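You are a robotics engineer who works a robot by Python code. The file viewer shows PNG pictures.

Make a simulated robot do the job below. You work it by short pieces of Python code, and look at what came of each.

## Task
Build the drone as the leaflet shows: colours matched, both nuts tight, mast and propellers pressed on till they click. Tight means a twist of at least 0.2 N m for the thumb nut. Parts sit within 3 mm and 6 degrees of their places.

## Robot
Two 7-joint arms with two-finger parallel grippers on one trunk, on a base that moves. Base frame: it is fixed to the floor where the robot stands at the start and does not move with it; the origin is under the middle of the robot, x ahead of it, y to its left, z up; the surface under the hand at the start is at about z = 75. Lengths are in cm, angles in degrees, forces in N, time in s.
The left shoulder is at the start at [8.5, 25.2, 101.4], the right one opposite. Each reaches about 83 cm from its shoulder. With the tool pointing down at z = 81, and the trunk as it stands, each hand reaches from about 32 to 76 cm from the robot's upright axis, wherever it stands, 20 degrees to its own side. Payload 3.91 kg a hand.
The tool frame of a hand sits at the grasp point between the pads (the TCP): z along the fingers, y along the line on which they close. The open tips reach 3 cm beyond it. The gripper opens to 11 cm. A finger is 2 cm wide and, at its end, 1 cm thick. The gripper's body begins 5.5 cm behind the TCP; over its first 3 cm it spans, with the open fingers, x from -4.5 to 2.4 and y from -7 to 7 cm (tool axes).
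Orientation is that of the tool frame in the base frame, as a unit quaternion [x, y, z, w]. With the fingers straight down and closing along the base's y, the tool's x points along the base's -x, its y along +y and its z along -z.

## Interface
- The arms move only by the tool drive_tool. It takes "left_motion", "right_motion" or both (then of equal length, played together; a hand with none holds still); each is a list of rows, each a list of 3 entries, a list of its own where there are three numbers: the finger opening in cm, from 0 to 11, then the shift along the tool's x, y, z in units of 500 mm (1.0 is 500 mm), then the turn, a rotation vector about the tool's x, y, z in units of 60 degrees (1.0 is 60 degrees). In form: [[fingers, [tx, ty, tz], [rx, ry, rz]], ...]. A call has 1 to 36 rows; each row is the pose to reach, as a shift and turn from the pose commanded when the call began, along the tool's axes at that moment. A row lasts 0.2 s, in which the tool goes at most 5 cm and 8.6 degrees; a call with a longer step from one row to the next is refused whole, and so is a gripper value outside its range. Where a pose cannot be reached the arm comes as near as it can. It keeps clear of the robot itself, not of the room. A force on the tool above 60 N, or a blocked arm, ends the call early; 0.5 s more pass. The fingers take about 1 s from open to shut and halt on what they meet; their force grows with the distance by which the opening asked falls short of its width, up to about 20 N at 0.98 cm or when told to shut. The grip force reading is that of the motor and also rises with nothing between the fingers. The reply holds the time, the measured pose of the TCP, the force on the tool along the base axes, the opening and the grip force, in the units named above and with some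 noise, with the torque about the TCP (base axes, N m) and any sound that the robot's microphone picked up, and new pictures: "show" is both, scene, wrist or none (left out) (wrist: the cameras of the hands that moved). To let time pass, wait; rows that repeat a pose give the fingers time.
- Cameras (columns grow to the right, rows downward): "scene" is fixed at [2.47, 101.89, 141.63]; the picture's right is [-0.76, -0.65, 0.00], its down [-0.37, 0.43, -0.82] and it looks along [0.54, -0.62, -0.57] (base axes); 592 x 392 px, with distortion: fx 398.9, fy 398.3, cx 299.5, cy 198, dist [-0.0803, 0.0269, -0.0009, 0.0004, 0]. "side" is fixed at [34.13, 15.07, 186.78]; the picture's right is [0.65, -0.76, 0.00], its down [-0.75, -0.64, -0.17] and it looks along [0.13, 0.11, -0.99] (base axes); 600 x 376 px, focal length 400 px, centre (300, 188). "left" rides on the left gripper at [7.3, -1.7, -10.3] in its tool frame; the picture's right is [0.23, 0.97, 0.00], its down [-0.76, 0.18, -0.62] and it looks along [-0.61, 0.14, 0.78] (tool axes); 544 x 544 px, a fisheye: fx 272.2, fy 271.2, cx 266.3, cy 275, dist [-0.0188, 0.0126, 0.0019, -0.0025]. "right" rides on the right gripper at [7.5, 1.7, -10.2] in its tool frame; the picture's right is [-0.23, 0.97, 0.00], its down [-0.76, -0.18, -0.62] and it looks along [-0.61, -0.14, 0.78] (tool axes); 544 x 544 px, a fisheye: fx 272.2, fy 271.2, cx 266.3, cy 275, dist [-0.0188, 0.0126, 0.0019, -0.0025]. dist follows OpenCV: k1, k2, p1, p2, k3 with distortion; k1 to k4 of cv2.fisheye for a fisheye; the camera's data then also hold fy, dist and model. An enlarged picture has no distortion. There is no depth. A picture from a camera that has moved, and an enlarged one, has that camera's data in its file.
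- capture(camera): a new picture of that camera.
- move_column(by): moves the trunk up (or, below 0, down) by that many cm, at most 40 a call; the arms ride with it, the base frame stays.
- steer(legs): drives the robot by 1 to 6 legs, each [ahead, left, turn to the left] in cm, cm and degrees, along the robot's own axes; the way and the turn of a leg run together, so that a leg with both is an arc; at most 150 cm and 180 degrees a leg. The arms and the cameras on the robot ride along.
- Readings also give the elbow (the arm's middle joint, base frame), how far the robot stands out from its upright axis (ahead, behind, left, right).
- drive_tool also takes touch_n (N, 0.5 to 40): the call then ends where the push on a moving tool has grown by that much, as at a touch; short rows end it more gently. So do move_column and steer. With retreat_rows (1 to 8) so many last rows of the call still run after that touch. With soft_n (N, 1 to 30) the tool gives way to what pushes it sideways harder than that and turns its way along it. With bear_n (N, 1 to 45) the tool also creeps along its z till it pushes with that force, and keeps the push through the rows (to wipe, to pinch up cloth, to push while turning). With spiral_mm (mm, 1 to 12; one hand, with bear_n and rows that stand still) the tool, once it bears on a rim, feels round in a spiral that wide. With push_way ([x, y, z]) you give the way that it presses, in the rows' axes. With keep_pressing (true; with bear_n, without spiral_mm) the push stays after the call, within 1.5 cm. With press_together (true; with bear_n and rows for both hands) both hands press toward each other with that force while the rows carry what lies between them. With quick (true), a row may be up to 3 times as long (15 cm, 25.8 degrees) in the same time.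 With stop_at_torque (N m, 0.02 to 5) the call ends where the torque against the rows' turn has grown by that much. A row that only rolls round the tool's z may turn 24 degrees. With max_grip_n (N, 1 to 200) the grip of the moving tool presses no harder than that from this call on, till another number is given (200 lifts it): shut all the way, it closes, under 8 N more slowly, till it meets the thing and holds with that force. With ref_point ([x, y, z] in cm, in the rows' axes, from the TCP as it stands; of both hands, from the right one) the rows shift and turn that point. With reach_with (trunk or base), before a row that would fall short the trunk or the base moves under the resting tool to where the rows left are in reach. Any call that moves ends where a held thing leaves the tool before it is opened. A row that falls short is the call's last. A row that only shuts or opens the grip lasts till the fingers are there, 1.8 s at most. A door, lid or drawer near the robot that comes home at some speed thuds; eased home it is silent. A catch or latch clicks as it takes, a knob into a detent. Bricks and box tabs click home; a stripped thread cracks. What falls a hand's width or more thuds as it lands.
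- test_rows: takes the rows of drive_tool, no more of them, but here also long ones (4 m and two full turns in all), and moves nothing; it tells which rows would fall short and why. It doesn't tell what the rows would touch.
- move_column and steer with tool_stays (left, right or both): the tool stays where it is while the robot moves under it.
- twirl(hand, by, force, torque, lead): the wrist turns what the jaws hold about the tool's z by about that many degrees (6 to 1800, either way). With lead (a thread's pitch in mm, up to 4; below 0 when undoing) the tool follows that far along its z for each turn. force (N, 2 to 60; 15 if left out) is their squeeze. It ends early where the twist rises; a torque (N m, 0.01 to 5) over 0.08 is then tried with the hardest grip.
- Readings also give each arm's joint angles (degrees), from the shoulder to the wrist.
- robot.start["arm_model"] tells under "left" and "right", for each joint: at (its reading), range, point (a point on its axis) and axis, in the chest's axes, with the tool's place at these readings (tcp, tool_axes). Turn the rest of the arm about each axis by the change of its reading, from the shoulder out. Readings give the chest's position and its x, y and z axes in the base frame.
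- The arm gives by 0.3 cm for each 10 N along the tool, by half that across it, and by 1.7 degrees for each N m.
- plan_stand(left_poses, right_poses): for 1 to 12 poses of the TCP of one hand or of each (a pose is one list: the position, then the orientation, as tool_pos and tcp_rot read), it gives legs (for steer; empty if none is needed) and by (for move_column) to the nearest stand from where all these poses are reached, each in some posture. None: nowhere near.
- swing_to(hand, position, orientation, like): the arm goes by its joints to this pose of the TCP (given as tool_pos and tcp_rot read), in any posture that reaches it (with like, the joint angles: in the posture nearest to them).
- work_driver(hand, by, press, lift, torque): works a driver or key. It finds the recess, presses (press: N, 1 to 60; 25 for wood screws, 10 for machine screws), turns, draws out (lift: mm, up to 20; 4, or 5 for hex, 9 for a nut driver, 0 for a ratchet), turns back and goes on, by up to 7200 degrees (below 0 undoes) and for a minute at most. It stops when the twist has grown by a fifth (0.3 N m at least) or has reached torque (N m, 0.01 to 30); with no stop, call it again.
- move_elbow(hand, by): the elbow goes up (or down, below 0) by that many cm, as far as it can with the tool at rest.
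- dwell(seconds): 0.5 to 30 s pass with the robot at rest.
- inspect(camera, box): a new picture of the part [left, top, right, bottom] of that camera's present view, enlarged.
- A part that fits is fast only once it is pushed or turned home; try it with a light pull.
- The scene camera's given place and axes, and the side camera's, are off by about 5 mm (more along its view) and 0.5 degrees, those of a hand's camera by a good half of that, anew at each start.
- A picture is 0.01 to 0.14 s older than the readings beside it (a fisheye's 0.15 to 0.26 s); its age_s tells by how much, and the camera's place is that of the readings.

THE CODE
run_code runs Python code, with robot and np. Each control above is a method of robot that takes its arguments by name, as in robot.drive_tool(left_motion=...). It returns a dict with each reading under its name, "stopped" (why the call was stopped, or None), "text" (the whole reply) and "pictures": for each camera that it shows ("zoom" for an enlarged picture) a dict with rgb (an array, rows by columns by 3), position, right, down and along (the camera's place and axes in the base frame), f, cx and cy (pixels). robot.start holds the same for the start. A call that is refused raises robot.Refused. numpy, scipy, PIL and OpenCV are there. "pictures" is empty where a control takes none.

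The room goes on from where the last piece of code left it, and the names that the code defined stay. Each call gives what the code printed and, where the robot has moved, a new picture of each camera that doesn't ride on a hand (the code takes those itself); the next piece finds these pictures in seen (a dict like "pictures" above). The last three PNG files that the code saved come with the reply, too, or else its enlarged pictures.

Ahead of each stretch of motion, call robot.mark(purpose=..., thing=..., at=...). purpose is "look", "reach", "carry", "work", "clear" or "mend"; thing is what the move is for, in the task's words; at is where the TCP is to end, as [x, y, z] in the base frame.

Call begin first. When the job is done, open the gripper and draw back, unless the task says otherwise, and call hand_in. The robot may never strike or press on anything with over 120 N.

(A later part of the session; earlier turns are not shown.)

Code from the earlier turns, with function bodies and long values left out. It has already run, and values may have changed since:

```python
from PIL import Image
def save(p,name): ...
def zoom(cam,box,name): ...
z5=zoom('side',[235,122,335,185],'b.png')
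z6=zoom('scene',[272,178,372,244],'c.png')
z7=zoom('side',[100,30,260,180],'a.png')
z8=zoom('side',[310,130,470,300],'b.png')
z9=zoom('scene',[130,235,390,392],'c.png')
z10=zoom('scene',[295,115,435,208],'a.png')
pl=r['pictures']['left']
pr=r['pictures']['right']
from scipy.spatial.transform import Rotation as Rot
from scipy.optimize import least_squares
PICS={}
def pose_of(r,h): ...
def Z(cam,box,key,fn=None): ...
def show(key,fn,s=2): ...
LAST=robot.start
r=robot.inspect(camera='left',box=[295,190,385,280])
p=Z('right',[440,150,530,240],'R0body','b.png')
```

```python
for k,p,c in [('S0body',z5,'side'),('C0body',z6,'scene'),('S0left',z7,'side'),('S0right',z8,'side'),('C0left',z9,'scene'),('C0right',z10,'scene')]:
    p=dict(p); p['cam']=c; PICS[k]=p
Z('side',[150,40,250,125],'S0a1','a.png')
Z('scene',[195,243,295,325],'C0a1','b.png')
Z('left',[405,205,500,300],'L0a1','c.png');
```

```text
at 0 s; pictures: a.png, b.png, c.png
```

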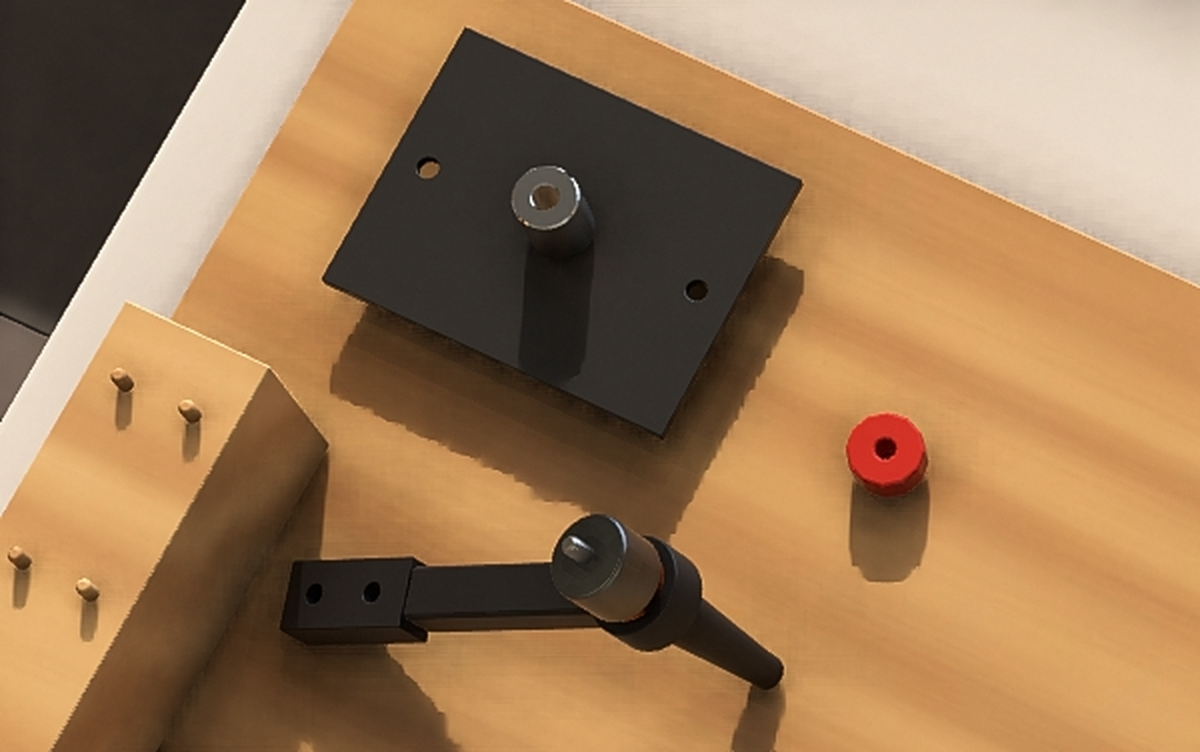

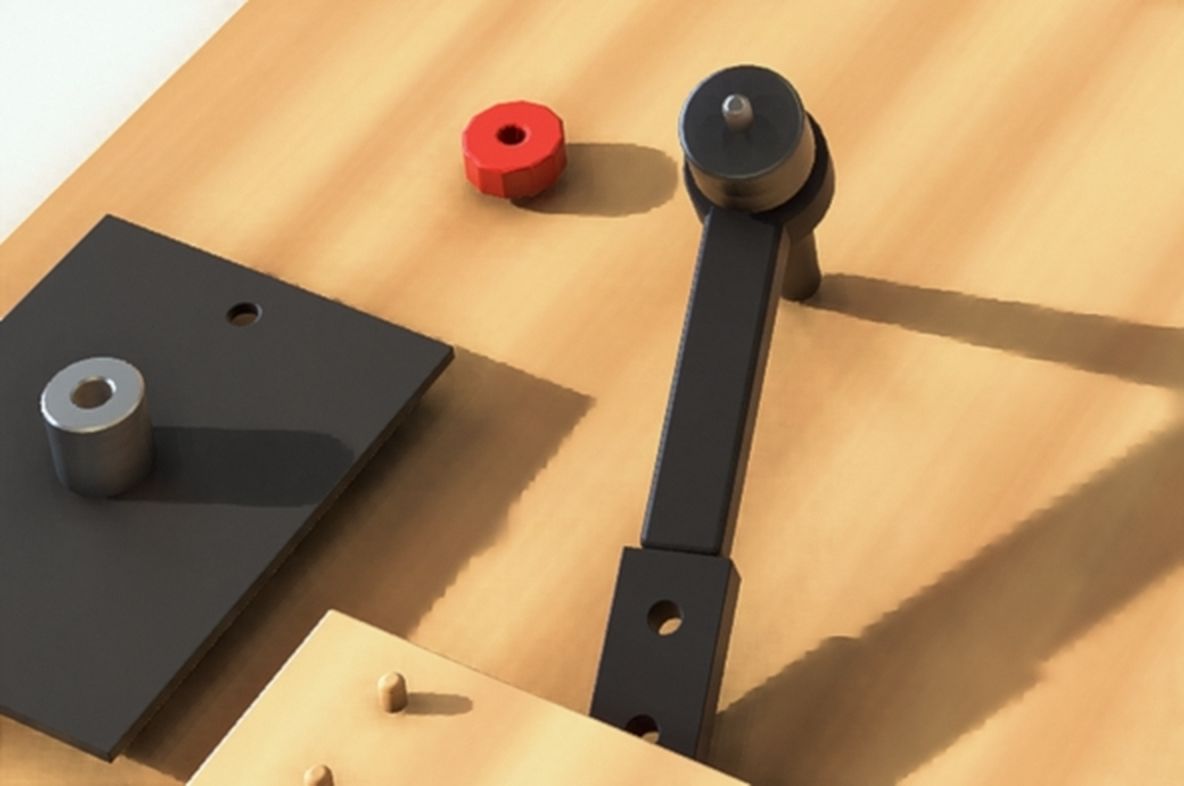

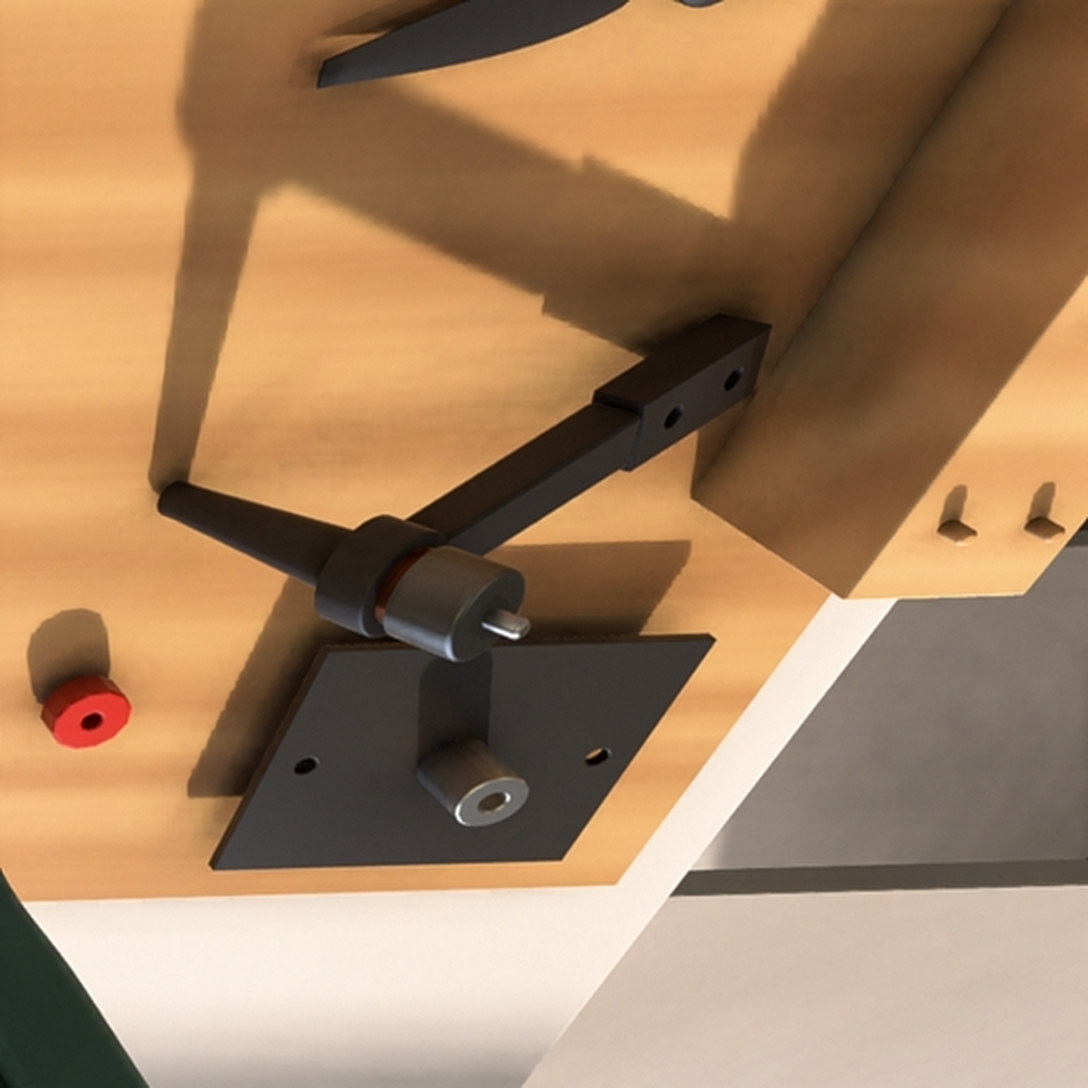

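```python
Z('scene',[290,278,400,380],'C0a2','a.png')
Z('left',[425,115,535,205],'L0a2','b.png')
Z('side',[100,130,200,192],'S0a2','c.png');
```

```text
at 0 s; pictures: a.png, b.png, c.png
```

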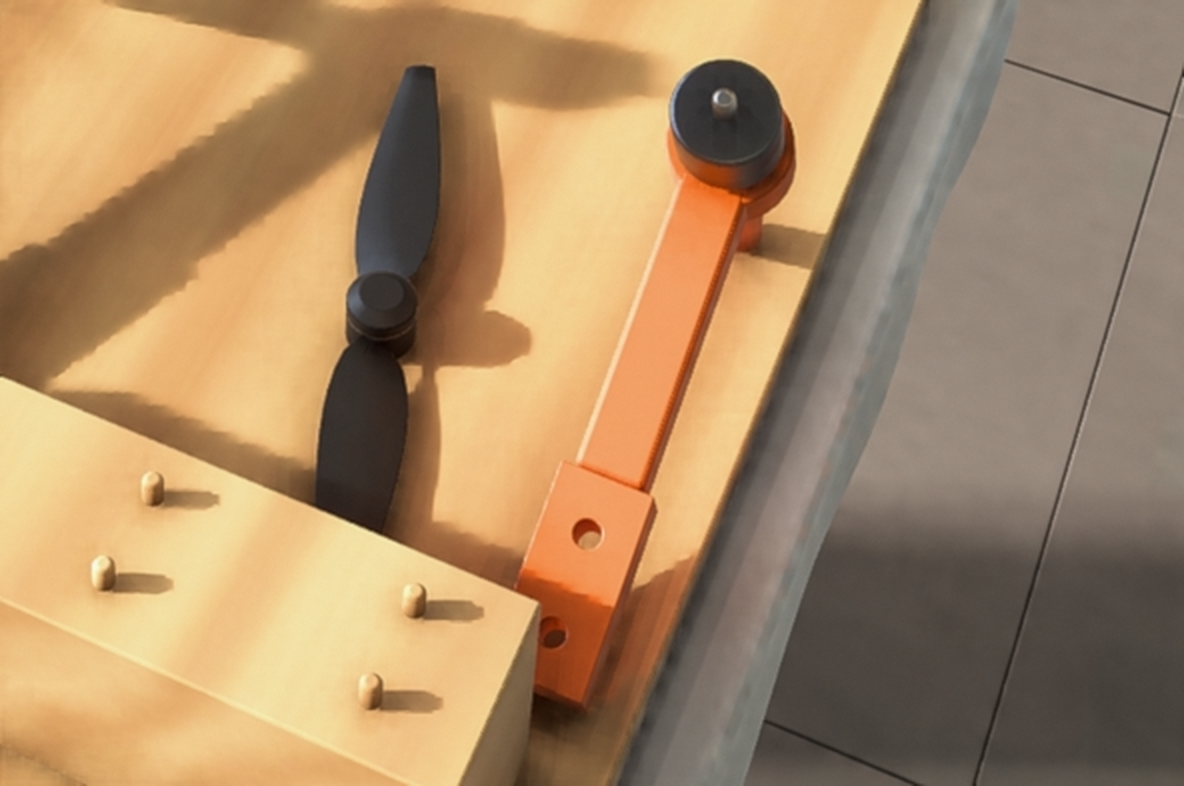

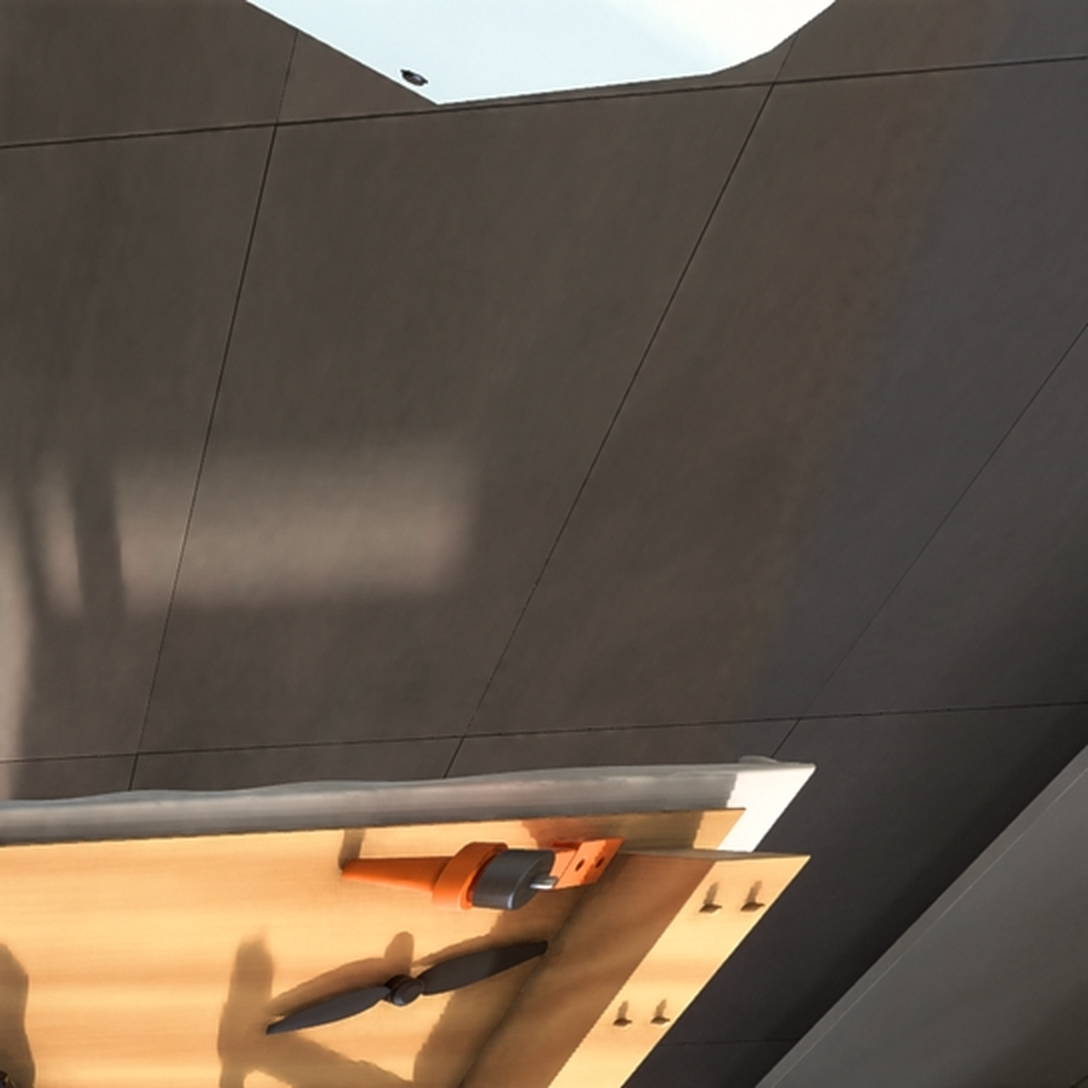

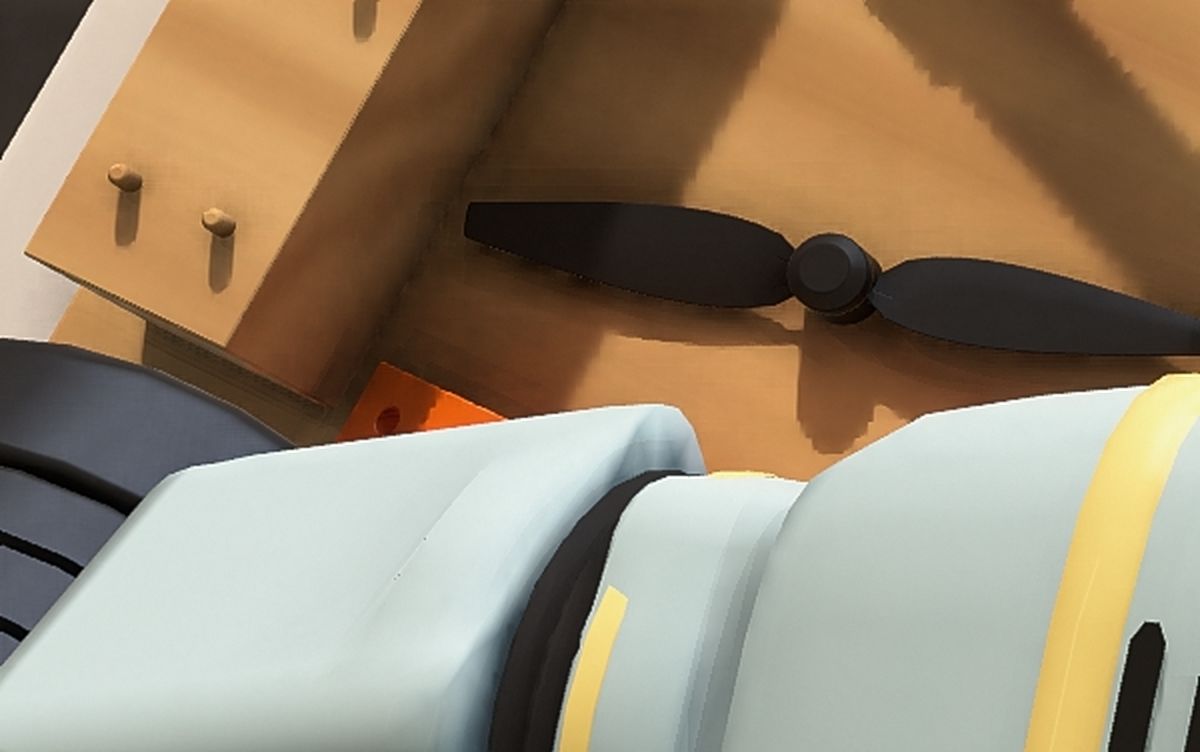

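```python
Z('side',[375,138,475,210],'S0a3','a.png')
Z('side',[345,205,445,290],'S0a4','b.png')
Z('right',[265,160,385,300],'R0a4','c.png');
```

```text
at 0 s; pictures: a.png, b.png, c.png
```

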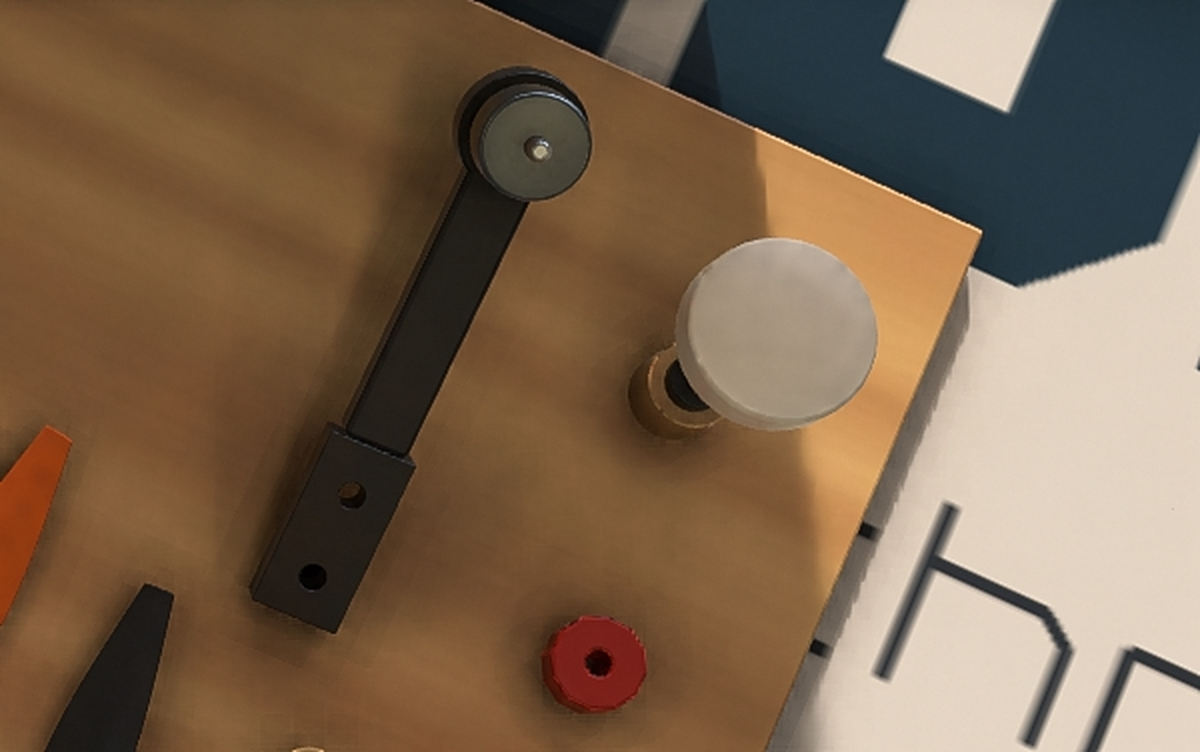

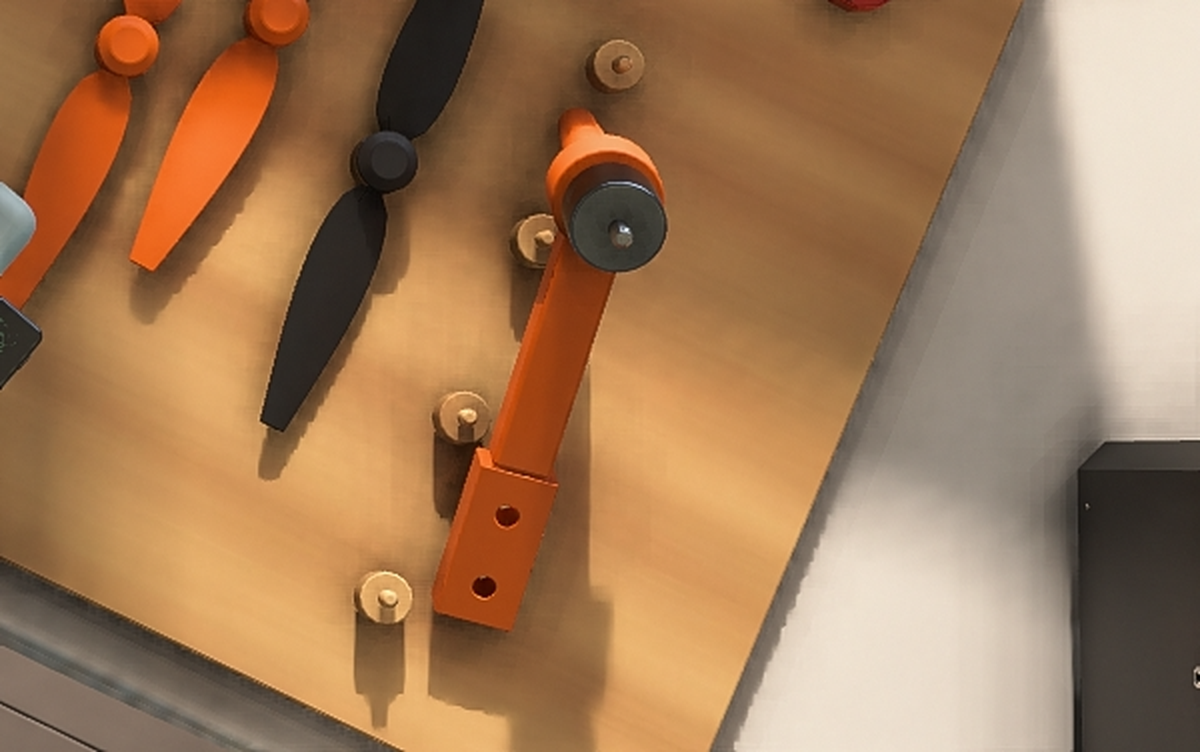

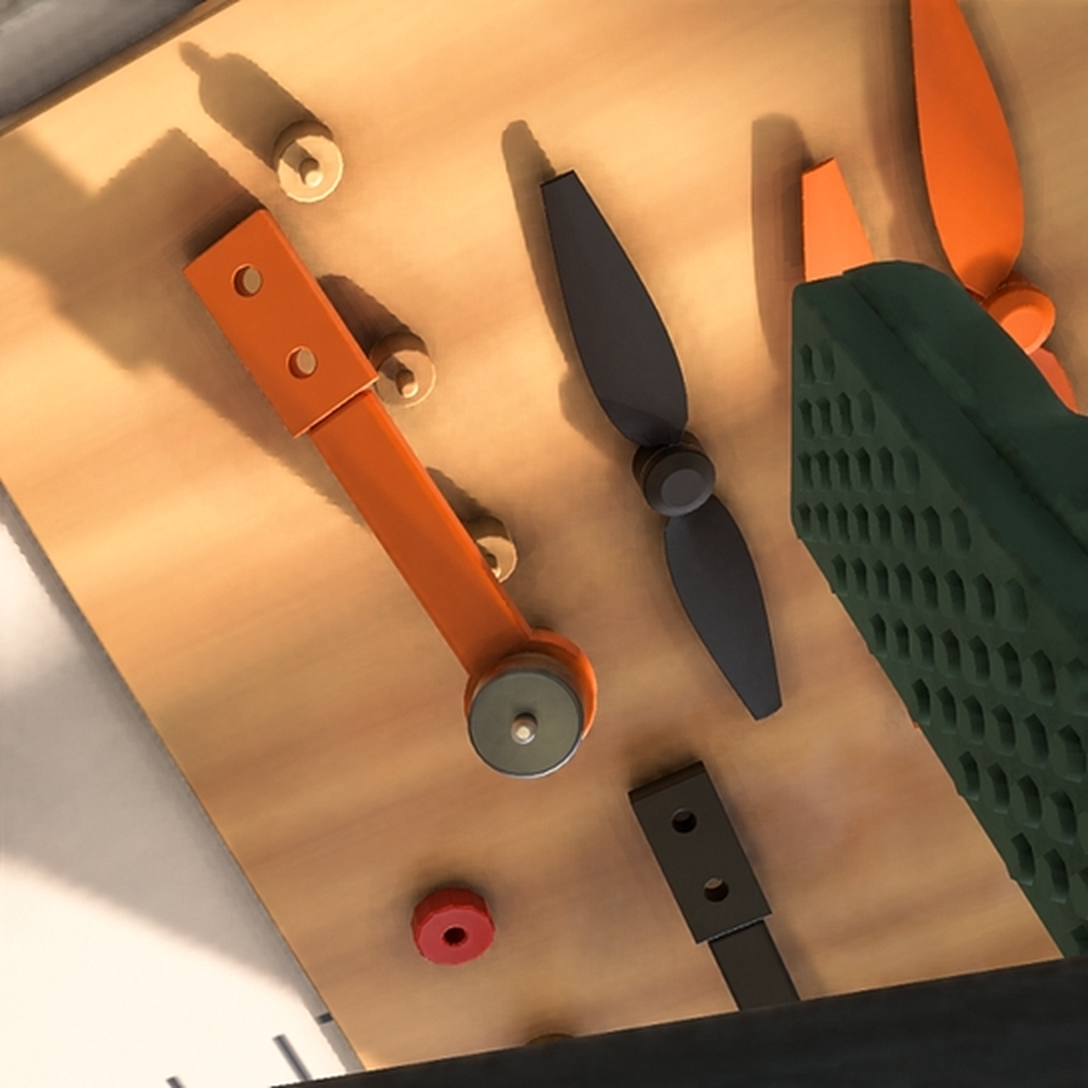

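```python
Z('left',[110,135,240,265],'L0a4','a.png')
Z('left',[130,220,225,310],'L0a3','b.png')
Z('scene',[298,118,372,172],'C0a3','c.png');
```

```text
at 0 s; pictures: a.png, b.png, c.png
```

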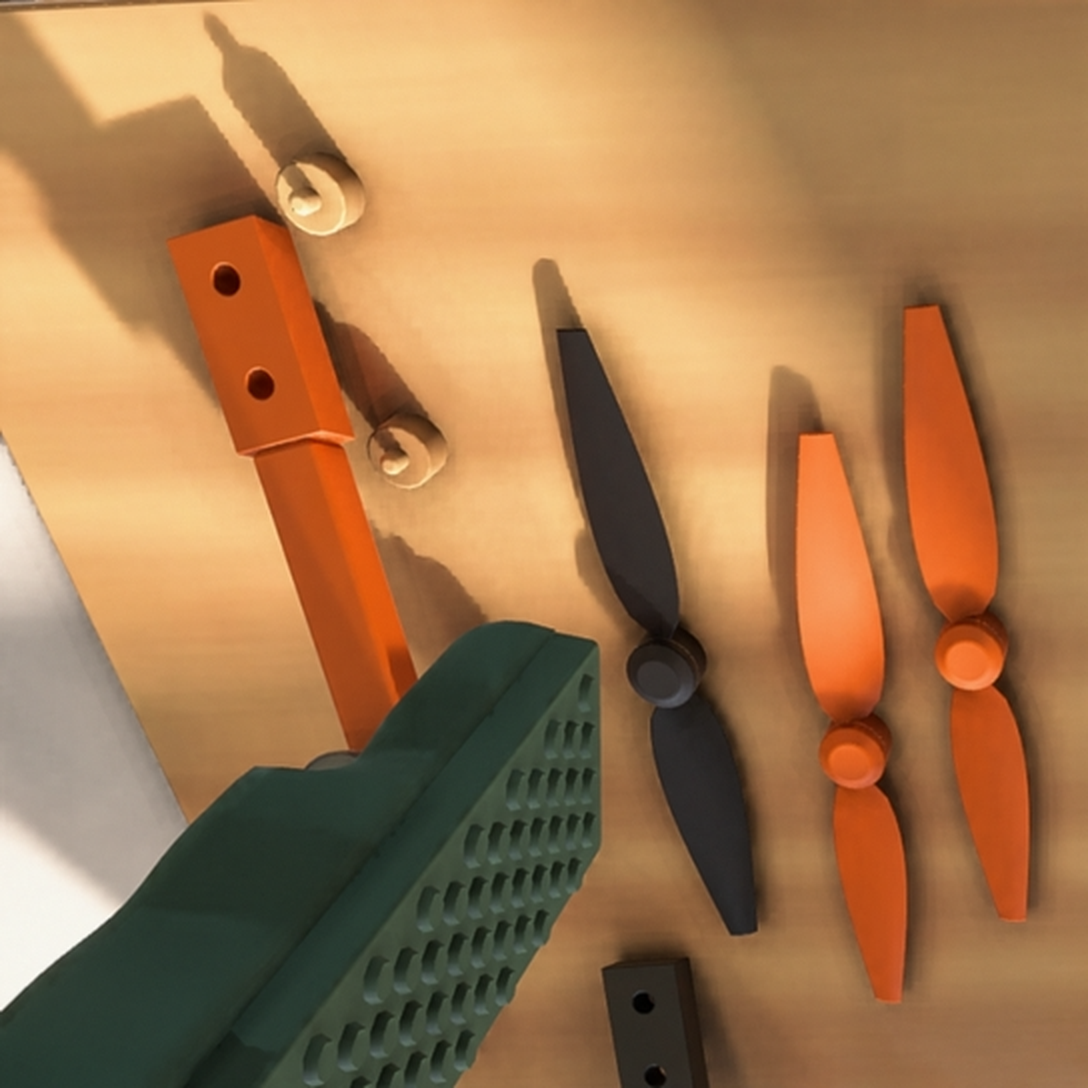

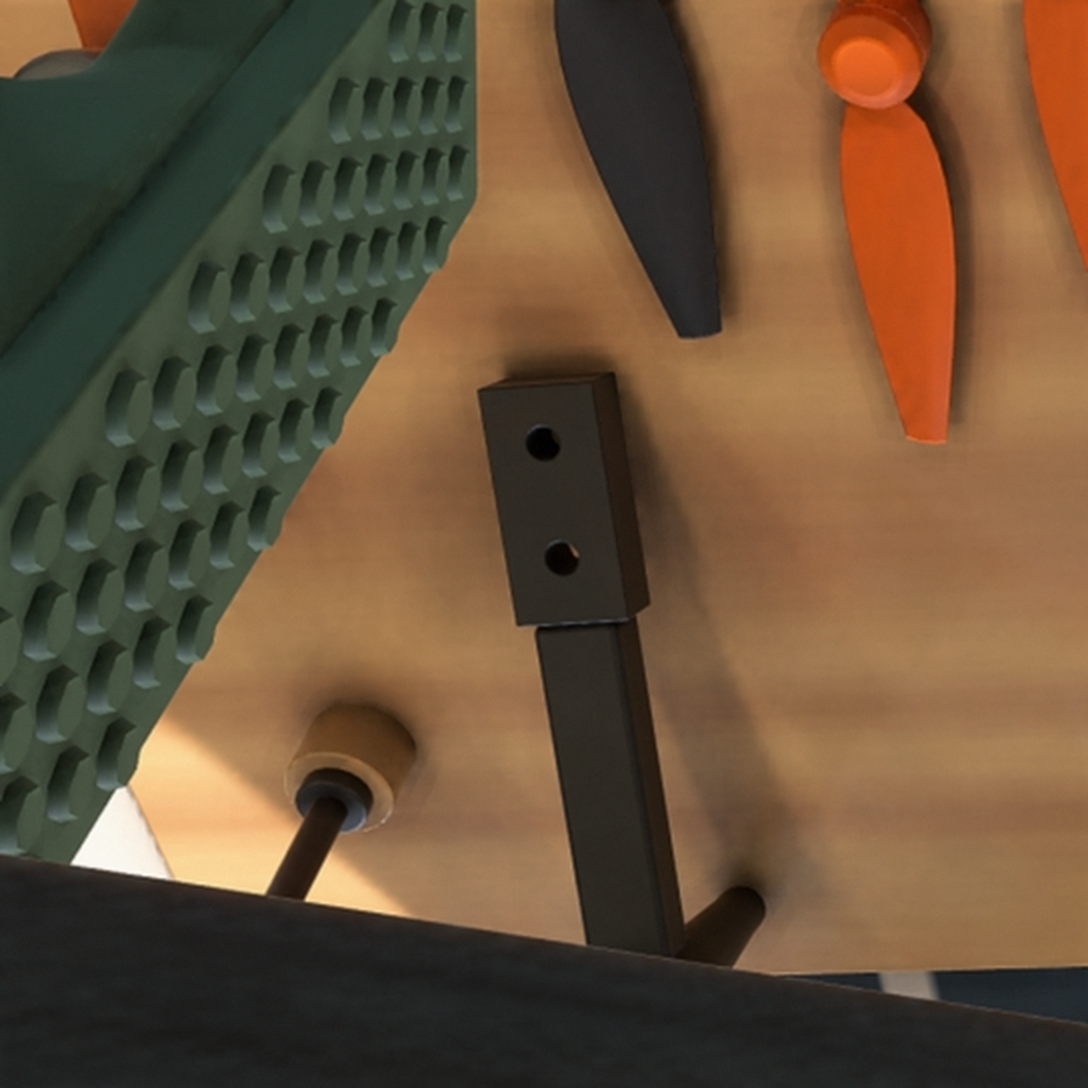

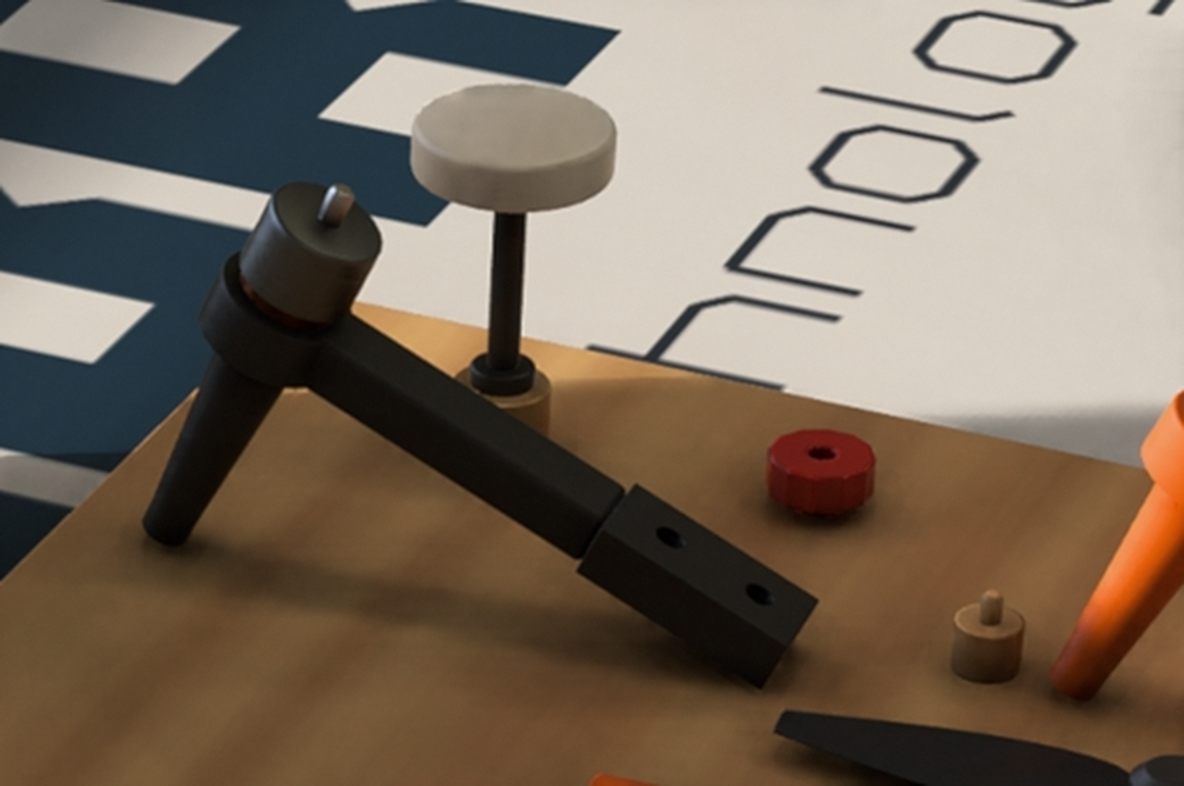

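```python
OBS={}
def add(key,**pts):
    OBS.setdefault(key,{}).update(pts)
add('S0body',BFo=(477,124),BFi=(510,221),OFi=(725,321),OFo=(827,287),ONi=(404,430),ONo=(302,465),BNi=(621,532),BNo=(657,632),stL=(358,264),stR=(767,454),
    bf1=(420,119),bf2=(511,89),bf3=(573,264),bf4=(482,294),of1=(848,245),of2=(879,332),of3=(696,395),of4=(665,306),on1=(285,535),on2=(253,447),on3=(437,385),on4=(469,472),bn1=(717,664),bn3=(560,515),bn4=(652,484),
    o1=(586,58),o2=(823,167),o3=(911,405),o4=(799,643),o6=(305,614),o7=(222,373),o8=(341,141))
add('C0body',OFo=(478,120),OFi=(516,176),BNi=(742,236),BNo=(844,215),BFi=(414,303),BFo=(307,325),ONi=(647,368),ONo=(692,434),stL=(486,335),stR=(671,96),
    of1=(417,152),of2=(511,136),of3=(580,239),of4=(488,256),bn4=(676,264),bn3=(716,319),bn2=(899,281),bf2=(252,351),bf1=(286,407),bf3=(444,311),on3=(580,395),on4=(675,376),on1=(757,494),on2=(660,517),
    o1=(219,305),o2=(337,166),o3=(583,119),o4=(829,183),o5=(941,327),o6=(843,484),o7=(576,541),o8=(311,461))
add('L0body',BNo=(261,427),BNi=(361,521),ONo=(839,404),ONi=(707,508),OFi=(327,804),OFo=(220,888),stR=(213,723),bn2=(267,309),bn3=(446,483),bn4=(340,572),bn1=(161,405),on1=(827,288),on2=(907,376),on3=(673,560),on4=(592,478),
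    of3=(327,690),of4=(408,766),of1=(214,916),of2=(132,848),bf4=(649,680),bf3=(543,761),o5=(358,219),o6=(762,203),o7=(978,444),o4=(67,478),o3=(54,792),o2=(277,975))
add('R0body',BNo=(309,611),BNi=(366,633),ONo=(649,470),ONi=(568,552),BFi=(535,697),BFo=(587,716),OFi=(348,770),OFo=(289,830),stL=(690,604),stR=(312,753),bn2=(293,563),bn3=(392,600),bn4=(334,664),bn1=(234,627),
    on1=(615,420),on2=(668,442),on3=(528,586),on4=(476,567),bf4=(513,649),bf3=(453,709),bf2=(541,741),bf1=(606,684),of3=(327,721),of4=(374,738),of1=(267,845),of2=(223,829),nut1=(987,612))
add('S0a1',plhL=(428,168),plhR=(696,290),boss=(545,197),pc1=(465,28),pc2=(802,180),pc3=(662,433),pc4=(323,279),nut1=(885,447),a1h1=(314,593),a1h2=(372,592),a1sh=(570,544),k1=(127,302),k2=(269,367),kp1=(118,376),kp2=(186,408))
add('C0a1',nut1=(511,134),a1sh=(735,105),a1h2=(665,617),plhR=(244,314),boss=(93,392),pc2=(107,214),pc3=(454,348),pc4=(110,755),k2=(331,610),kp2=(392,679))
add('L0a1',nut1=(92,720),a1sh=(522,628),a1h1=(734,379),a1h2=(674,417),plhR=(306,766),plhL=(597,757),boss=(493,801),pc2=(215,868),pc3=(327,651),pc4=(716,639),pc1=(563,860),k2=(846,598),k1=(1025,594),kp2=(970,535),kp1=(1058,532))
add('C0a2',a2sh=(724,98),a2h2=(587,533),a2h1=(552,633),p1=(381,291),kp8=(414,588),kp7=(370,678),k3=(538,603))
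add('S0a2',p1=(825,269),kp8=(213,218),kp7=(119,173),k3=(228,346),a2h1=(388,421))
add('L0a2',a2sh=(553,883),a2h1=(596,862),a2h2=(580,866),p1=(408,992),k3=(719,857))
add('S0a3',a3sh=(540,152),a3h1=(313,577),a3h2=(352,494),nut2=(599,662),mast=(781,328))
add('C0a3',a3sh=(342,189),a3h1=(759,594),a3h2=(670,537),nut2=(821,453),mast=(514,130),peg1=(991,594))
add('L0a3',a3h1=(543,442),a3h2=(562,557),p3=(860,66))
add('R0a4',a4h1=(248,280),a4h2=(302,362),a4sh=(523,732),p4=(681,489),nut2=(455,936),a3h1=(684,821),a3h2=(715,889),peg4=(312,177),peg3=(407,386))
add('S0a4',a4h1=(484,587),a4h2=(507,516),a4sh=(623,239),p4=(386,159),p2=(127,43),p3=(279,14),peg1=(624,64),peg2=(547,238),peg3=(469,415),peg4=(390,598))
add('L0a4',a4h1=(226,279),a4h2=(260,383),p4=(659,679),p3=(849,763),p2=(968,663),peg4=(300,205),peg3=(391,464))
add('C0right',a4sh=(752,217),a4h1=(1003,439),a4h2=(948,409),p4=(672,477),p3=(561,521),p2=(604,591),peg2=(716,407),peg3=(870,441),peg4=(1031,477))
CAMS=['side','scene','left','right']
CAL={c:np.zeros(6) for c in CAMS}   # shift (cm) and turn (rad) in the camera's own axes
ADJ={}  # per-stand pose correction
def campose(p,cal=None,adj=None):
    cal=CAL[p['cam']] if cal is None else cal
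    Rm=np.stack([p['right'],p['down'],p['along']],1)
    U,_,Vt=np.linalg.svd(Rm); Rm=U@Vt
    c=p['position']+Rm@cal[:3]; Rc=Rm@Rot.from_rotvec(cal[3:]).as_matrix()
    if adj is not None:
        t0=p['tool'][0]; dR=Rot.from_rotvec(adj[3:]).as_matrix()
        c=t0+adj[:3]+dR@(c-t0); Rc=dR@Rc
    return c,Rc
def proj(p,X,cal=None,adj=None):
    c,Rc=campose(p,cal,adj); q=(np.atleast_2d(X)-c)@Rc
    return np.stack([p['f']*q[:,0]/q[:,2]+p['cx'],p['f']*q[:,1]/q[:,2]+p['cy']],1)*2
def ray(p,uv,adj=None):
    c,Rc=campose(p,None,adj); d=Rc@np.array([(uv[0]/2-p['cx'])/p['f'],(uv[1]/2-p['cy'])/p['f'],1]); return c,d/np.linalg.norm(d)
def tri(rays):
    A=np.zeros((3,3));b=np.zeros(3)
    for c,d in rays:
        M=np.eye(3)-np.outer(d,d);A+=M;b+=M@c
    return np.linalg.solve(A,b)
def atz(p,uv,z):
    c,d=ray(p,uv); return c+d*(z-c[2])/d[2]
def BA(level=(),verbose=True):
    names=sorted({n for k in OBS for n in OBS[k] if sum(n in OBS[j] for j in OBS)>=2})
    X0=np.array([tri([ray(PICS[k],OBS[k][n]) for k in OBS if n in OBS[k]]) for n in names]); ix={n:i for i,n in enumerate(names)}
    sig={'side':[.4,.4,.7]+[.006]*3,'scene':[.4,.4,.7]+[.006]*3,'left':[.2,.2,.3]+[.0035]*3,'right':[.2,.2,.3]+[.0035]*3}
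    def res(v):
        cal={c:v[6*i:6*i+6] for i,c in enumerate(CAMS)}; X=v[24:].reshape(-1,3); out=[]
        for c in CAMS: out.append(cal[c]/np.array(sig[c]))
        for k in OBS:
            ns=[n for n in OBS[k] if n in ix]
            if ns: out.append((proj(PICS[k],X[[ix[n] for n in ns]],cal[PICS[k]['cam']])-np.array([OBS[k][n] for n in ns])).ravel()/1.5)
        for g in level:
            z=X[[ix[n] for n in g],2]; out.append((z-z.mean())/0.02)
        return np.concatenate(out)
    s=least_squares(res,np.concatenate([CAL[c] for c in CAMS]+[X0.ravel()]),loss='soft_l1',f_scale=2,x_scale='jac')
    for i,c in enumerate(CAMS): CAL[c]=s.x[6*i:6*i+6]
    P={n:s.x[24:].reshape(-1,3)[ix[n]] for n in names}
    if verbose:
        for c in CAMS: print(c,CAL[c][:3],np.degrees(CAL[c][3:]))
        for k in OBS:
            e={n:np.linalg.norm(proj(PICS[k],P[n])[0]-OBS[k][n]) for n in OBS[k] if n in P}
            print(k,'rms %.1f'%np.sqrt(np.mean(np.square(list(e.values())))),{n:round(x,1) for n,x in e.items() if x>3})
    return P
LEVEL=[['a1sh','a2sh','a3sh','a4sh'],['nut1','nut2'],['p1','p2','p3','p4'],['bf1','bf2','bf3','bf4','of1','of2','of3','of4','on1','on2','on3','on4','bn1','bn2','bn3','bn4'],['peg1','peg2','peg3','peg4'],['k1','k2','k3']]
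P=BA(LEVEL)
for n in P: print(n,P[n])
```

```text
side [ 0.174 -0.152 -0.025] [-0.033  0.363 -0.07 ]
scene [0.42  0.409 0.008] [-0.13  -0.065 -0.267]
left [ 0.076 -0.156 -0.298] [ 0.126 -0.215  0.233]
right [0.058 0.28  0.242] [-0.246 -0.213 -0.077]
S0body rms 0.8 {}
C0body rms 1.3 {}
L0body rms 1.1 {}
R0body rms 1.4 {'bn2': np.float64(3.3)}
S0a1 rms 0.8 {}
C0a1 rms 0.9 {}
L0a1 rms 1.2 {}
C0a2 rms 1.0 {}
S0a2 rms 1.8 {}
L0a2 rms 2.9 {'a2h1': np.float64(3.7), 'k3': np.float64(4.3)}
S0a3 rms 1.2 {}
C0a3 rms 1.1 {}
L0a3 rms 2.1 {'p3': np.float64(3.3)}
R0a4 rms 1.2 {}
S0a4 rms 1.6 {'p3': np.float64(3.2)}
L0a4 rms 1.1 {}
C0right rms 1.2 {}
BFi [53.896 38.992 83.283]
BFo [55.093 41.072 83.275]
BNi [50.135 32.403 83.303]
BNo [48.944 30.311 83.317]
OFi [55.313 33.808 83.278]
OFo [57.383 32.624 83.284]
ONi [48.73  37.579 83.286]
ONo [46.641 38.765 83.277]
a1h1 [41.83  70.443 77.886]
a1h2 [42.99  68.582 78.856]
a1sh [47.399 61.691 85.838]
a2h1 [23.265 66.123 77.822]
a2h2 [23.857 64.015 78.858]
a2sh [25.972 56.097 85.841]
a3h1 [65.292  5.272 77.869]
a3h2 [67.39   5.927 78.828]
a3sh [75.18   8.374 85.846]
a4h1 [46.013 -4.682 77.939]
a4h2 [47.979 -3.732 78.895]
a4sh [55.325 -0.166 85.84 ]
bf1 [54.566 42.385 82.134]
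bf2 [56.461 41.306 82.119]
bf3 [54.3   37.528 82.14 ]
bf4 [52.417 38.607 82.135]
bn1 [49.454 29.023 82.139]
bn2 [47.563 30.105 82.139]
bn3 [49.713 33.89  82.136]
bn4 [51.612 32.819 82.141]
boss [56.255 73.135 79.892]
k1 [44.628 79.446 82.089]
k2 [45.973 74.556 82.085]
k3 [22.505 68.096 82.082]
kp1 [42.584 77.539 82.701]
kp2 [43.237 75.171 82.777]
kp7 [23.876 72.343 82.831]
kp8 [24.508 70.031 82.818]
mast [76.046  0.885 84.496]
nut1 [57.616 60.066 77.514]
nut2 [68.579 -1.904 77.508]
o1 [58.147 40.51  82.069]
o2 [59.751 34.735 82.078]
o3 [56.8   29.585 82.121]
o4 [51.005 27.968 82.106]
o5 [45.884 30.922 82.135]
o6 [44.298 36.73  82.066]
o7 [47.21  41.844 82.073]
o8 [52.989 43.406 82.09 ]
of1 [58.717 33.141 82.132]
of2 [57.603 31.249 82.139]
of3 [53.805 33.422 82.132]
of4 [54.909 35.307 82.141]
on1 [45.328 38.261 82.135]
on2 [46.377 40.156 82.133]
on3 [50.178 38.    82.148]
on4 [49.119 36.109 82.134]
p1 [32.508 61.04  77.728]
p2 [51.716 13.977 77.721]
p3 [55.515 10.937 77.718]
p4 [54.184  5.594 77.717]
pc1 [59.312 80.432 77.776]
pc2 [62.676 68.405 77.667]
pc3 [53.165 65.776 77.624]
pc4 [49.811 77.9   77.619]
peg1 [61.239  1.962 77.959]
peg2 [55.462  0.419 77.954]
peg3 [49.667 -1.163 77.95 ]
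peg4 [43.917 -2.757 77.955]
plhL [54.93  77.933 77.713]
plhR [57.566 68.33  77.713]
stL [50.681 40.532 84.81 ]
stR [53.335 30.873 84.804]
at 0 s; pictures: none, as the robot has not moved
```

```python
def armframe(n,pitch=None):
    h1,h2,sh=P[n+'h1'],P[n+'h2'],P[n+'sh']
    hd=np.arctan2(*(sh-h1)[[1,0]]); pt=np.arcsin((h2-h1)[2]/np.linalg.norm(h2-h1)) if pitch is None else np.radians(pitch)
    R=Rot.from_euler('ZY',[hd,-pt]).as_matrix()
    return h1,R,np.degrees(hd),np.degrees(pt)
for n in ['a1','a2','a3','a4']:
    o,R,hd,pt=armframe(n); print(n,hd,pt,np.linalg.norm(P[n+'h2']-o),(P[n+'sh']-o)@R)
def onplane(key,uv,o,R,axis,val):
    c,d=ray(PICS[key],uv); cl=(c-o)@R; dl=d@R; return cl+dl*(val-cl[axis])/dl[axis]
o,R,_,_=armframe('a3',23.7)
for uv in [(478,390),(593,381),(628,617),(518,625),(537,630),(587,943)]: print('a3 top',onplane('L0a3',uv,o,R,2,0))
for uv in [(615,372),(650,604),(637,620),(683,920)]: print('a3 side',onplane('L0a3',uv,o,R,1,1.0))
for uv in [(763,688),(578,571),(797,633)]: print('a3 side C',onplane('C0a3',uv,o,R,1,1.0))
o,R,_,_=armframe('a4',23.7)
for uv in [(183,270),(264,208),(378,378),(296,437),(310,433),(372,390),(470,676),(532,630),(234,280),(262,280)]: print('a4 top',onplane('R0a4',uv,o,R,2,0))
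for uv in [(288,227),(354,438)]: print('a4 side',onplane('L0a4',uv,o,R,1,1.0))
o,R,_,_=armframe('a3',23.7); print('root low edge',o+R@np.array([-1,0,-1.2]))
print('pin dia',np.linalg.norm(atz(PICS['S0body'],(497,228),83)-atz(PICS['S0body'],(524,228),83)))
Z('scene',[400,120,592,392],'tmp','a.png')
Z('left',[60,160,470,420],'L0f','b.png')
Z('left',[120,0,330,120],'L0feet','c.png');
```

```text
a1 -57.52914194049975 23.86841483573234 2.397756888918077 [12.704 -0.     3.074]
a2 -74.8881665927286 25.309609414820127 2.422418576181667 [12.816  0.     2.81 ]
a3 17.413067220903418 23.593191589986702 2.3982438366413024 [12.69  -0.     3.163]
a4 25.874987227867056 23.64158550803781 2.383699578492532 [12.649  0.     3.088]
a3 top [-1.163 -1.147  0.   ]
a3 top [-1.191  1.232  0.   ]
a3 top [3.728 1.185 0.   ]
a3 top [ 3.753 -1.141  0.   ]
a3 top [ 3.884 -0.761  0.   ]
a3 top [10.795 -0.811  0.   ]
a3 side [-1.099  1.    -1.872]
a3 side [ 3.882  1.    -1.809]
a3 side [ 4.017  1.    -0.942]
a3 side [10.706  1.    -0.876]
a3 side C [-1.216  1.    -1.408]
a3 side C [ 3.743  1.    -1.411]
a3 side C [-1.205  1.     0.311]
a4 top [-1.148 -1.164  0.   ]
a4 top [-1.12   1.275  0.   ]
a4 top [3.789 1.318 0.   ]
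a4 top [ 3.792 -1.134  0.   ]
a4 top [ 3.914 -0.791  0.   ]
a4 top [3.942 1.042 0.   ]
a4 top [11.278 -0.832  0.   ]
a4 top [11.124  1.081  0.   ]
a4 top [-0.2   -0.267  0.   ]
a4 top [0.211 0.295 0.   ]
a4 side [-1.32   1.    -1.658]
a4 side [ 3.679  1.    -1.631]
root low edge [64.878  5.143 76.368]
pin dia 0.6069494513016257
at 0 s; pictures: a.png, b.png, c.png
```

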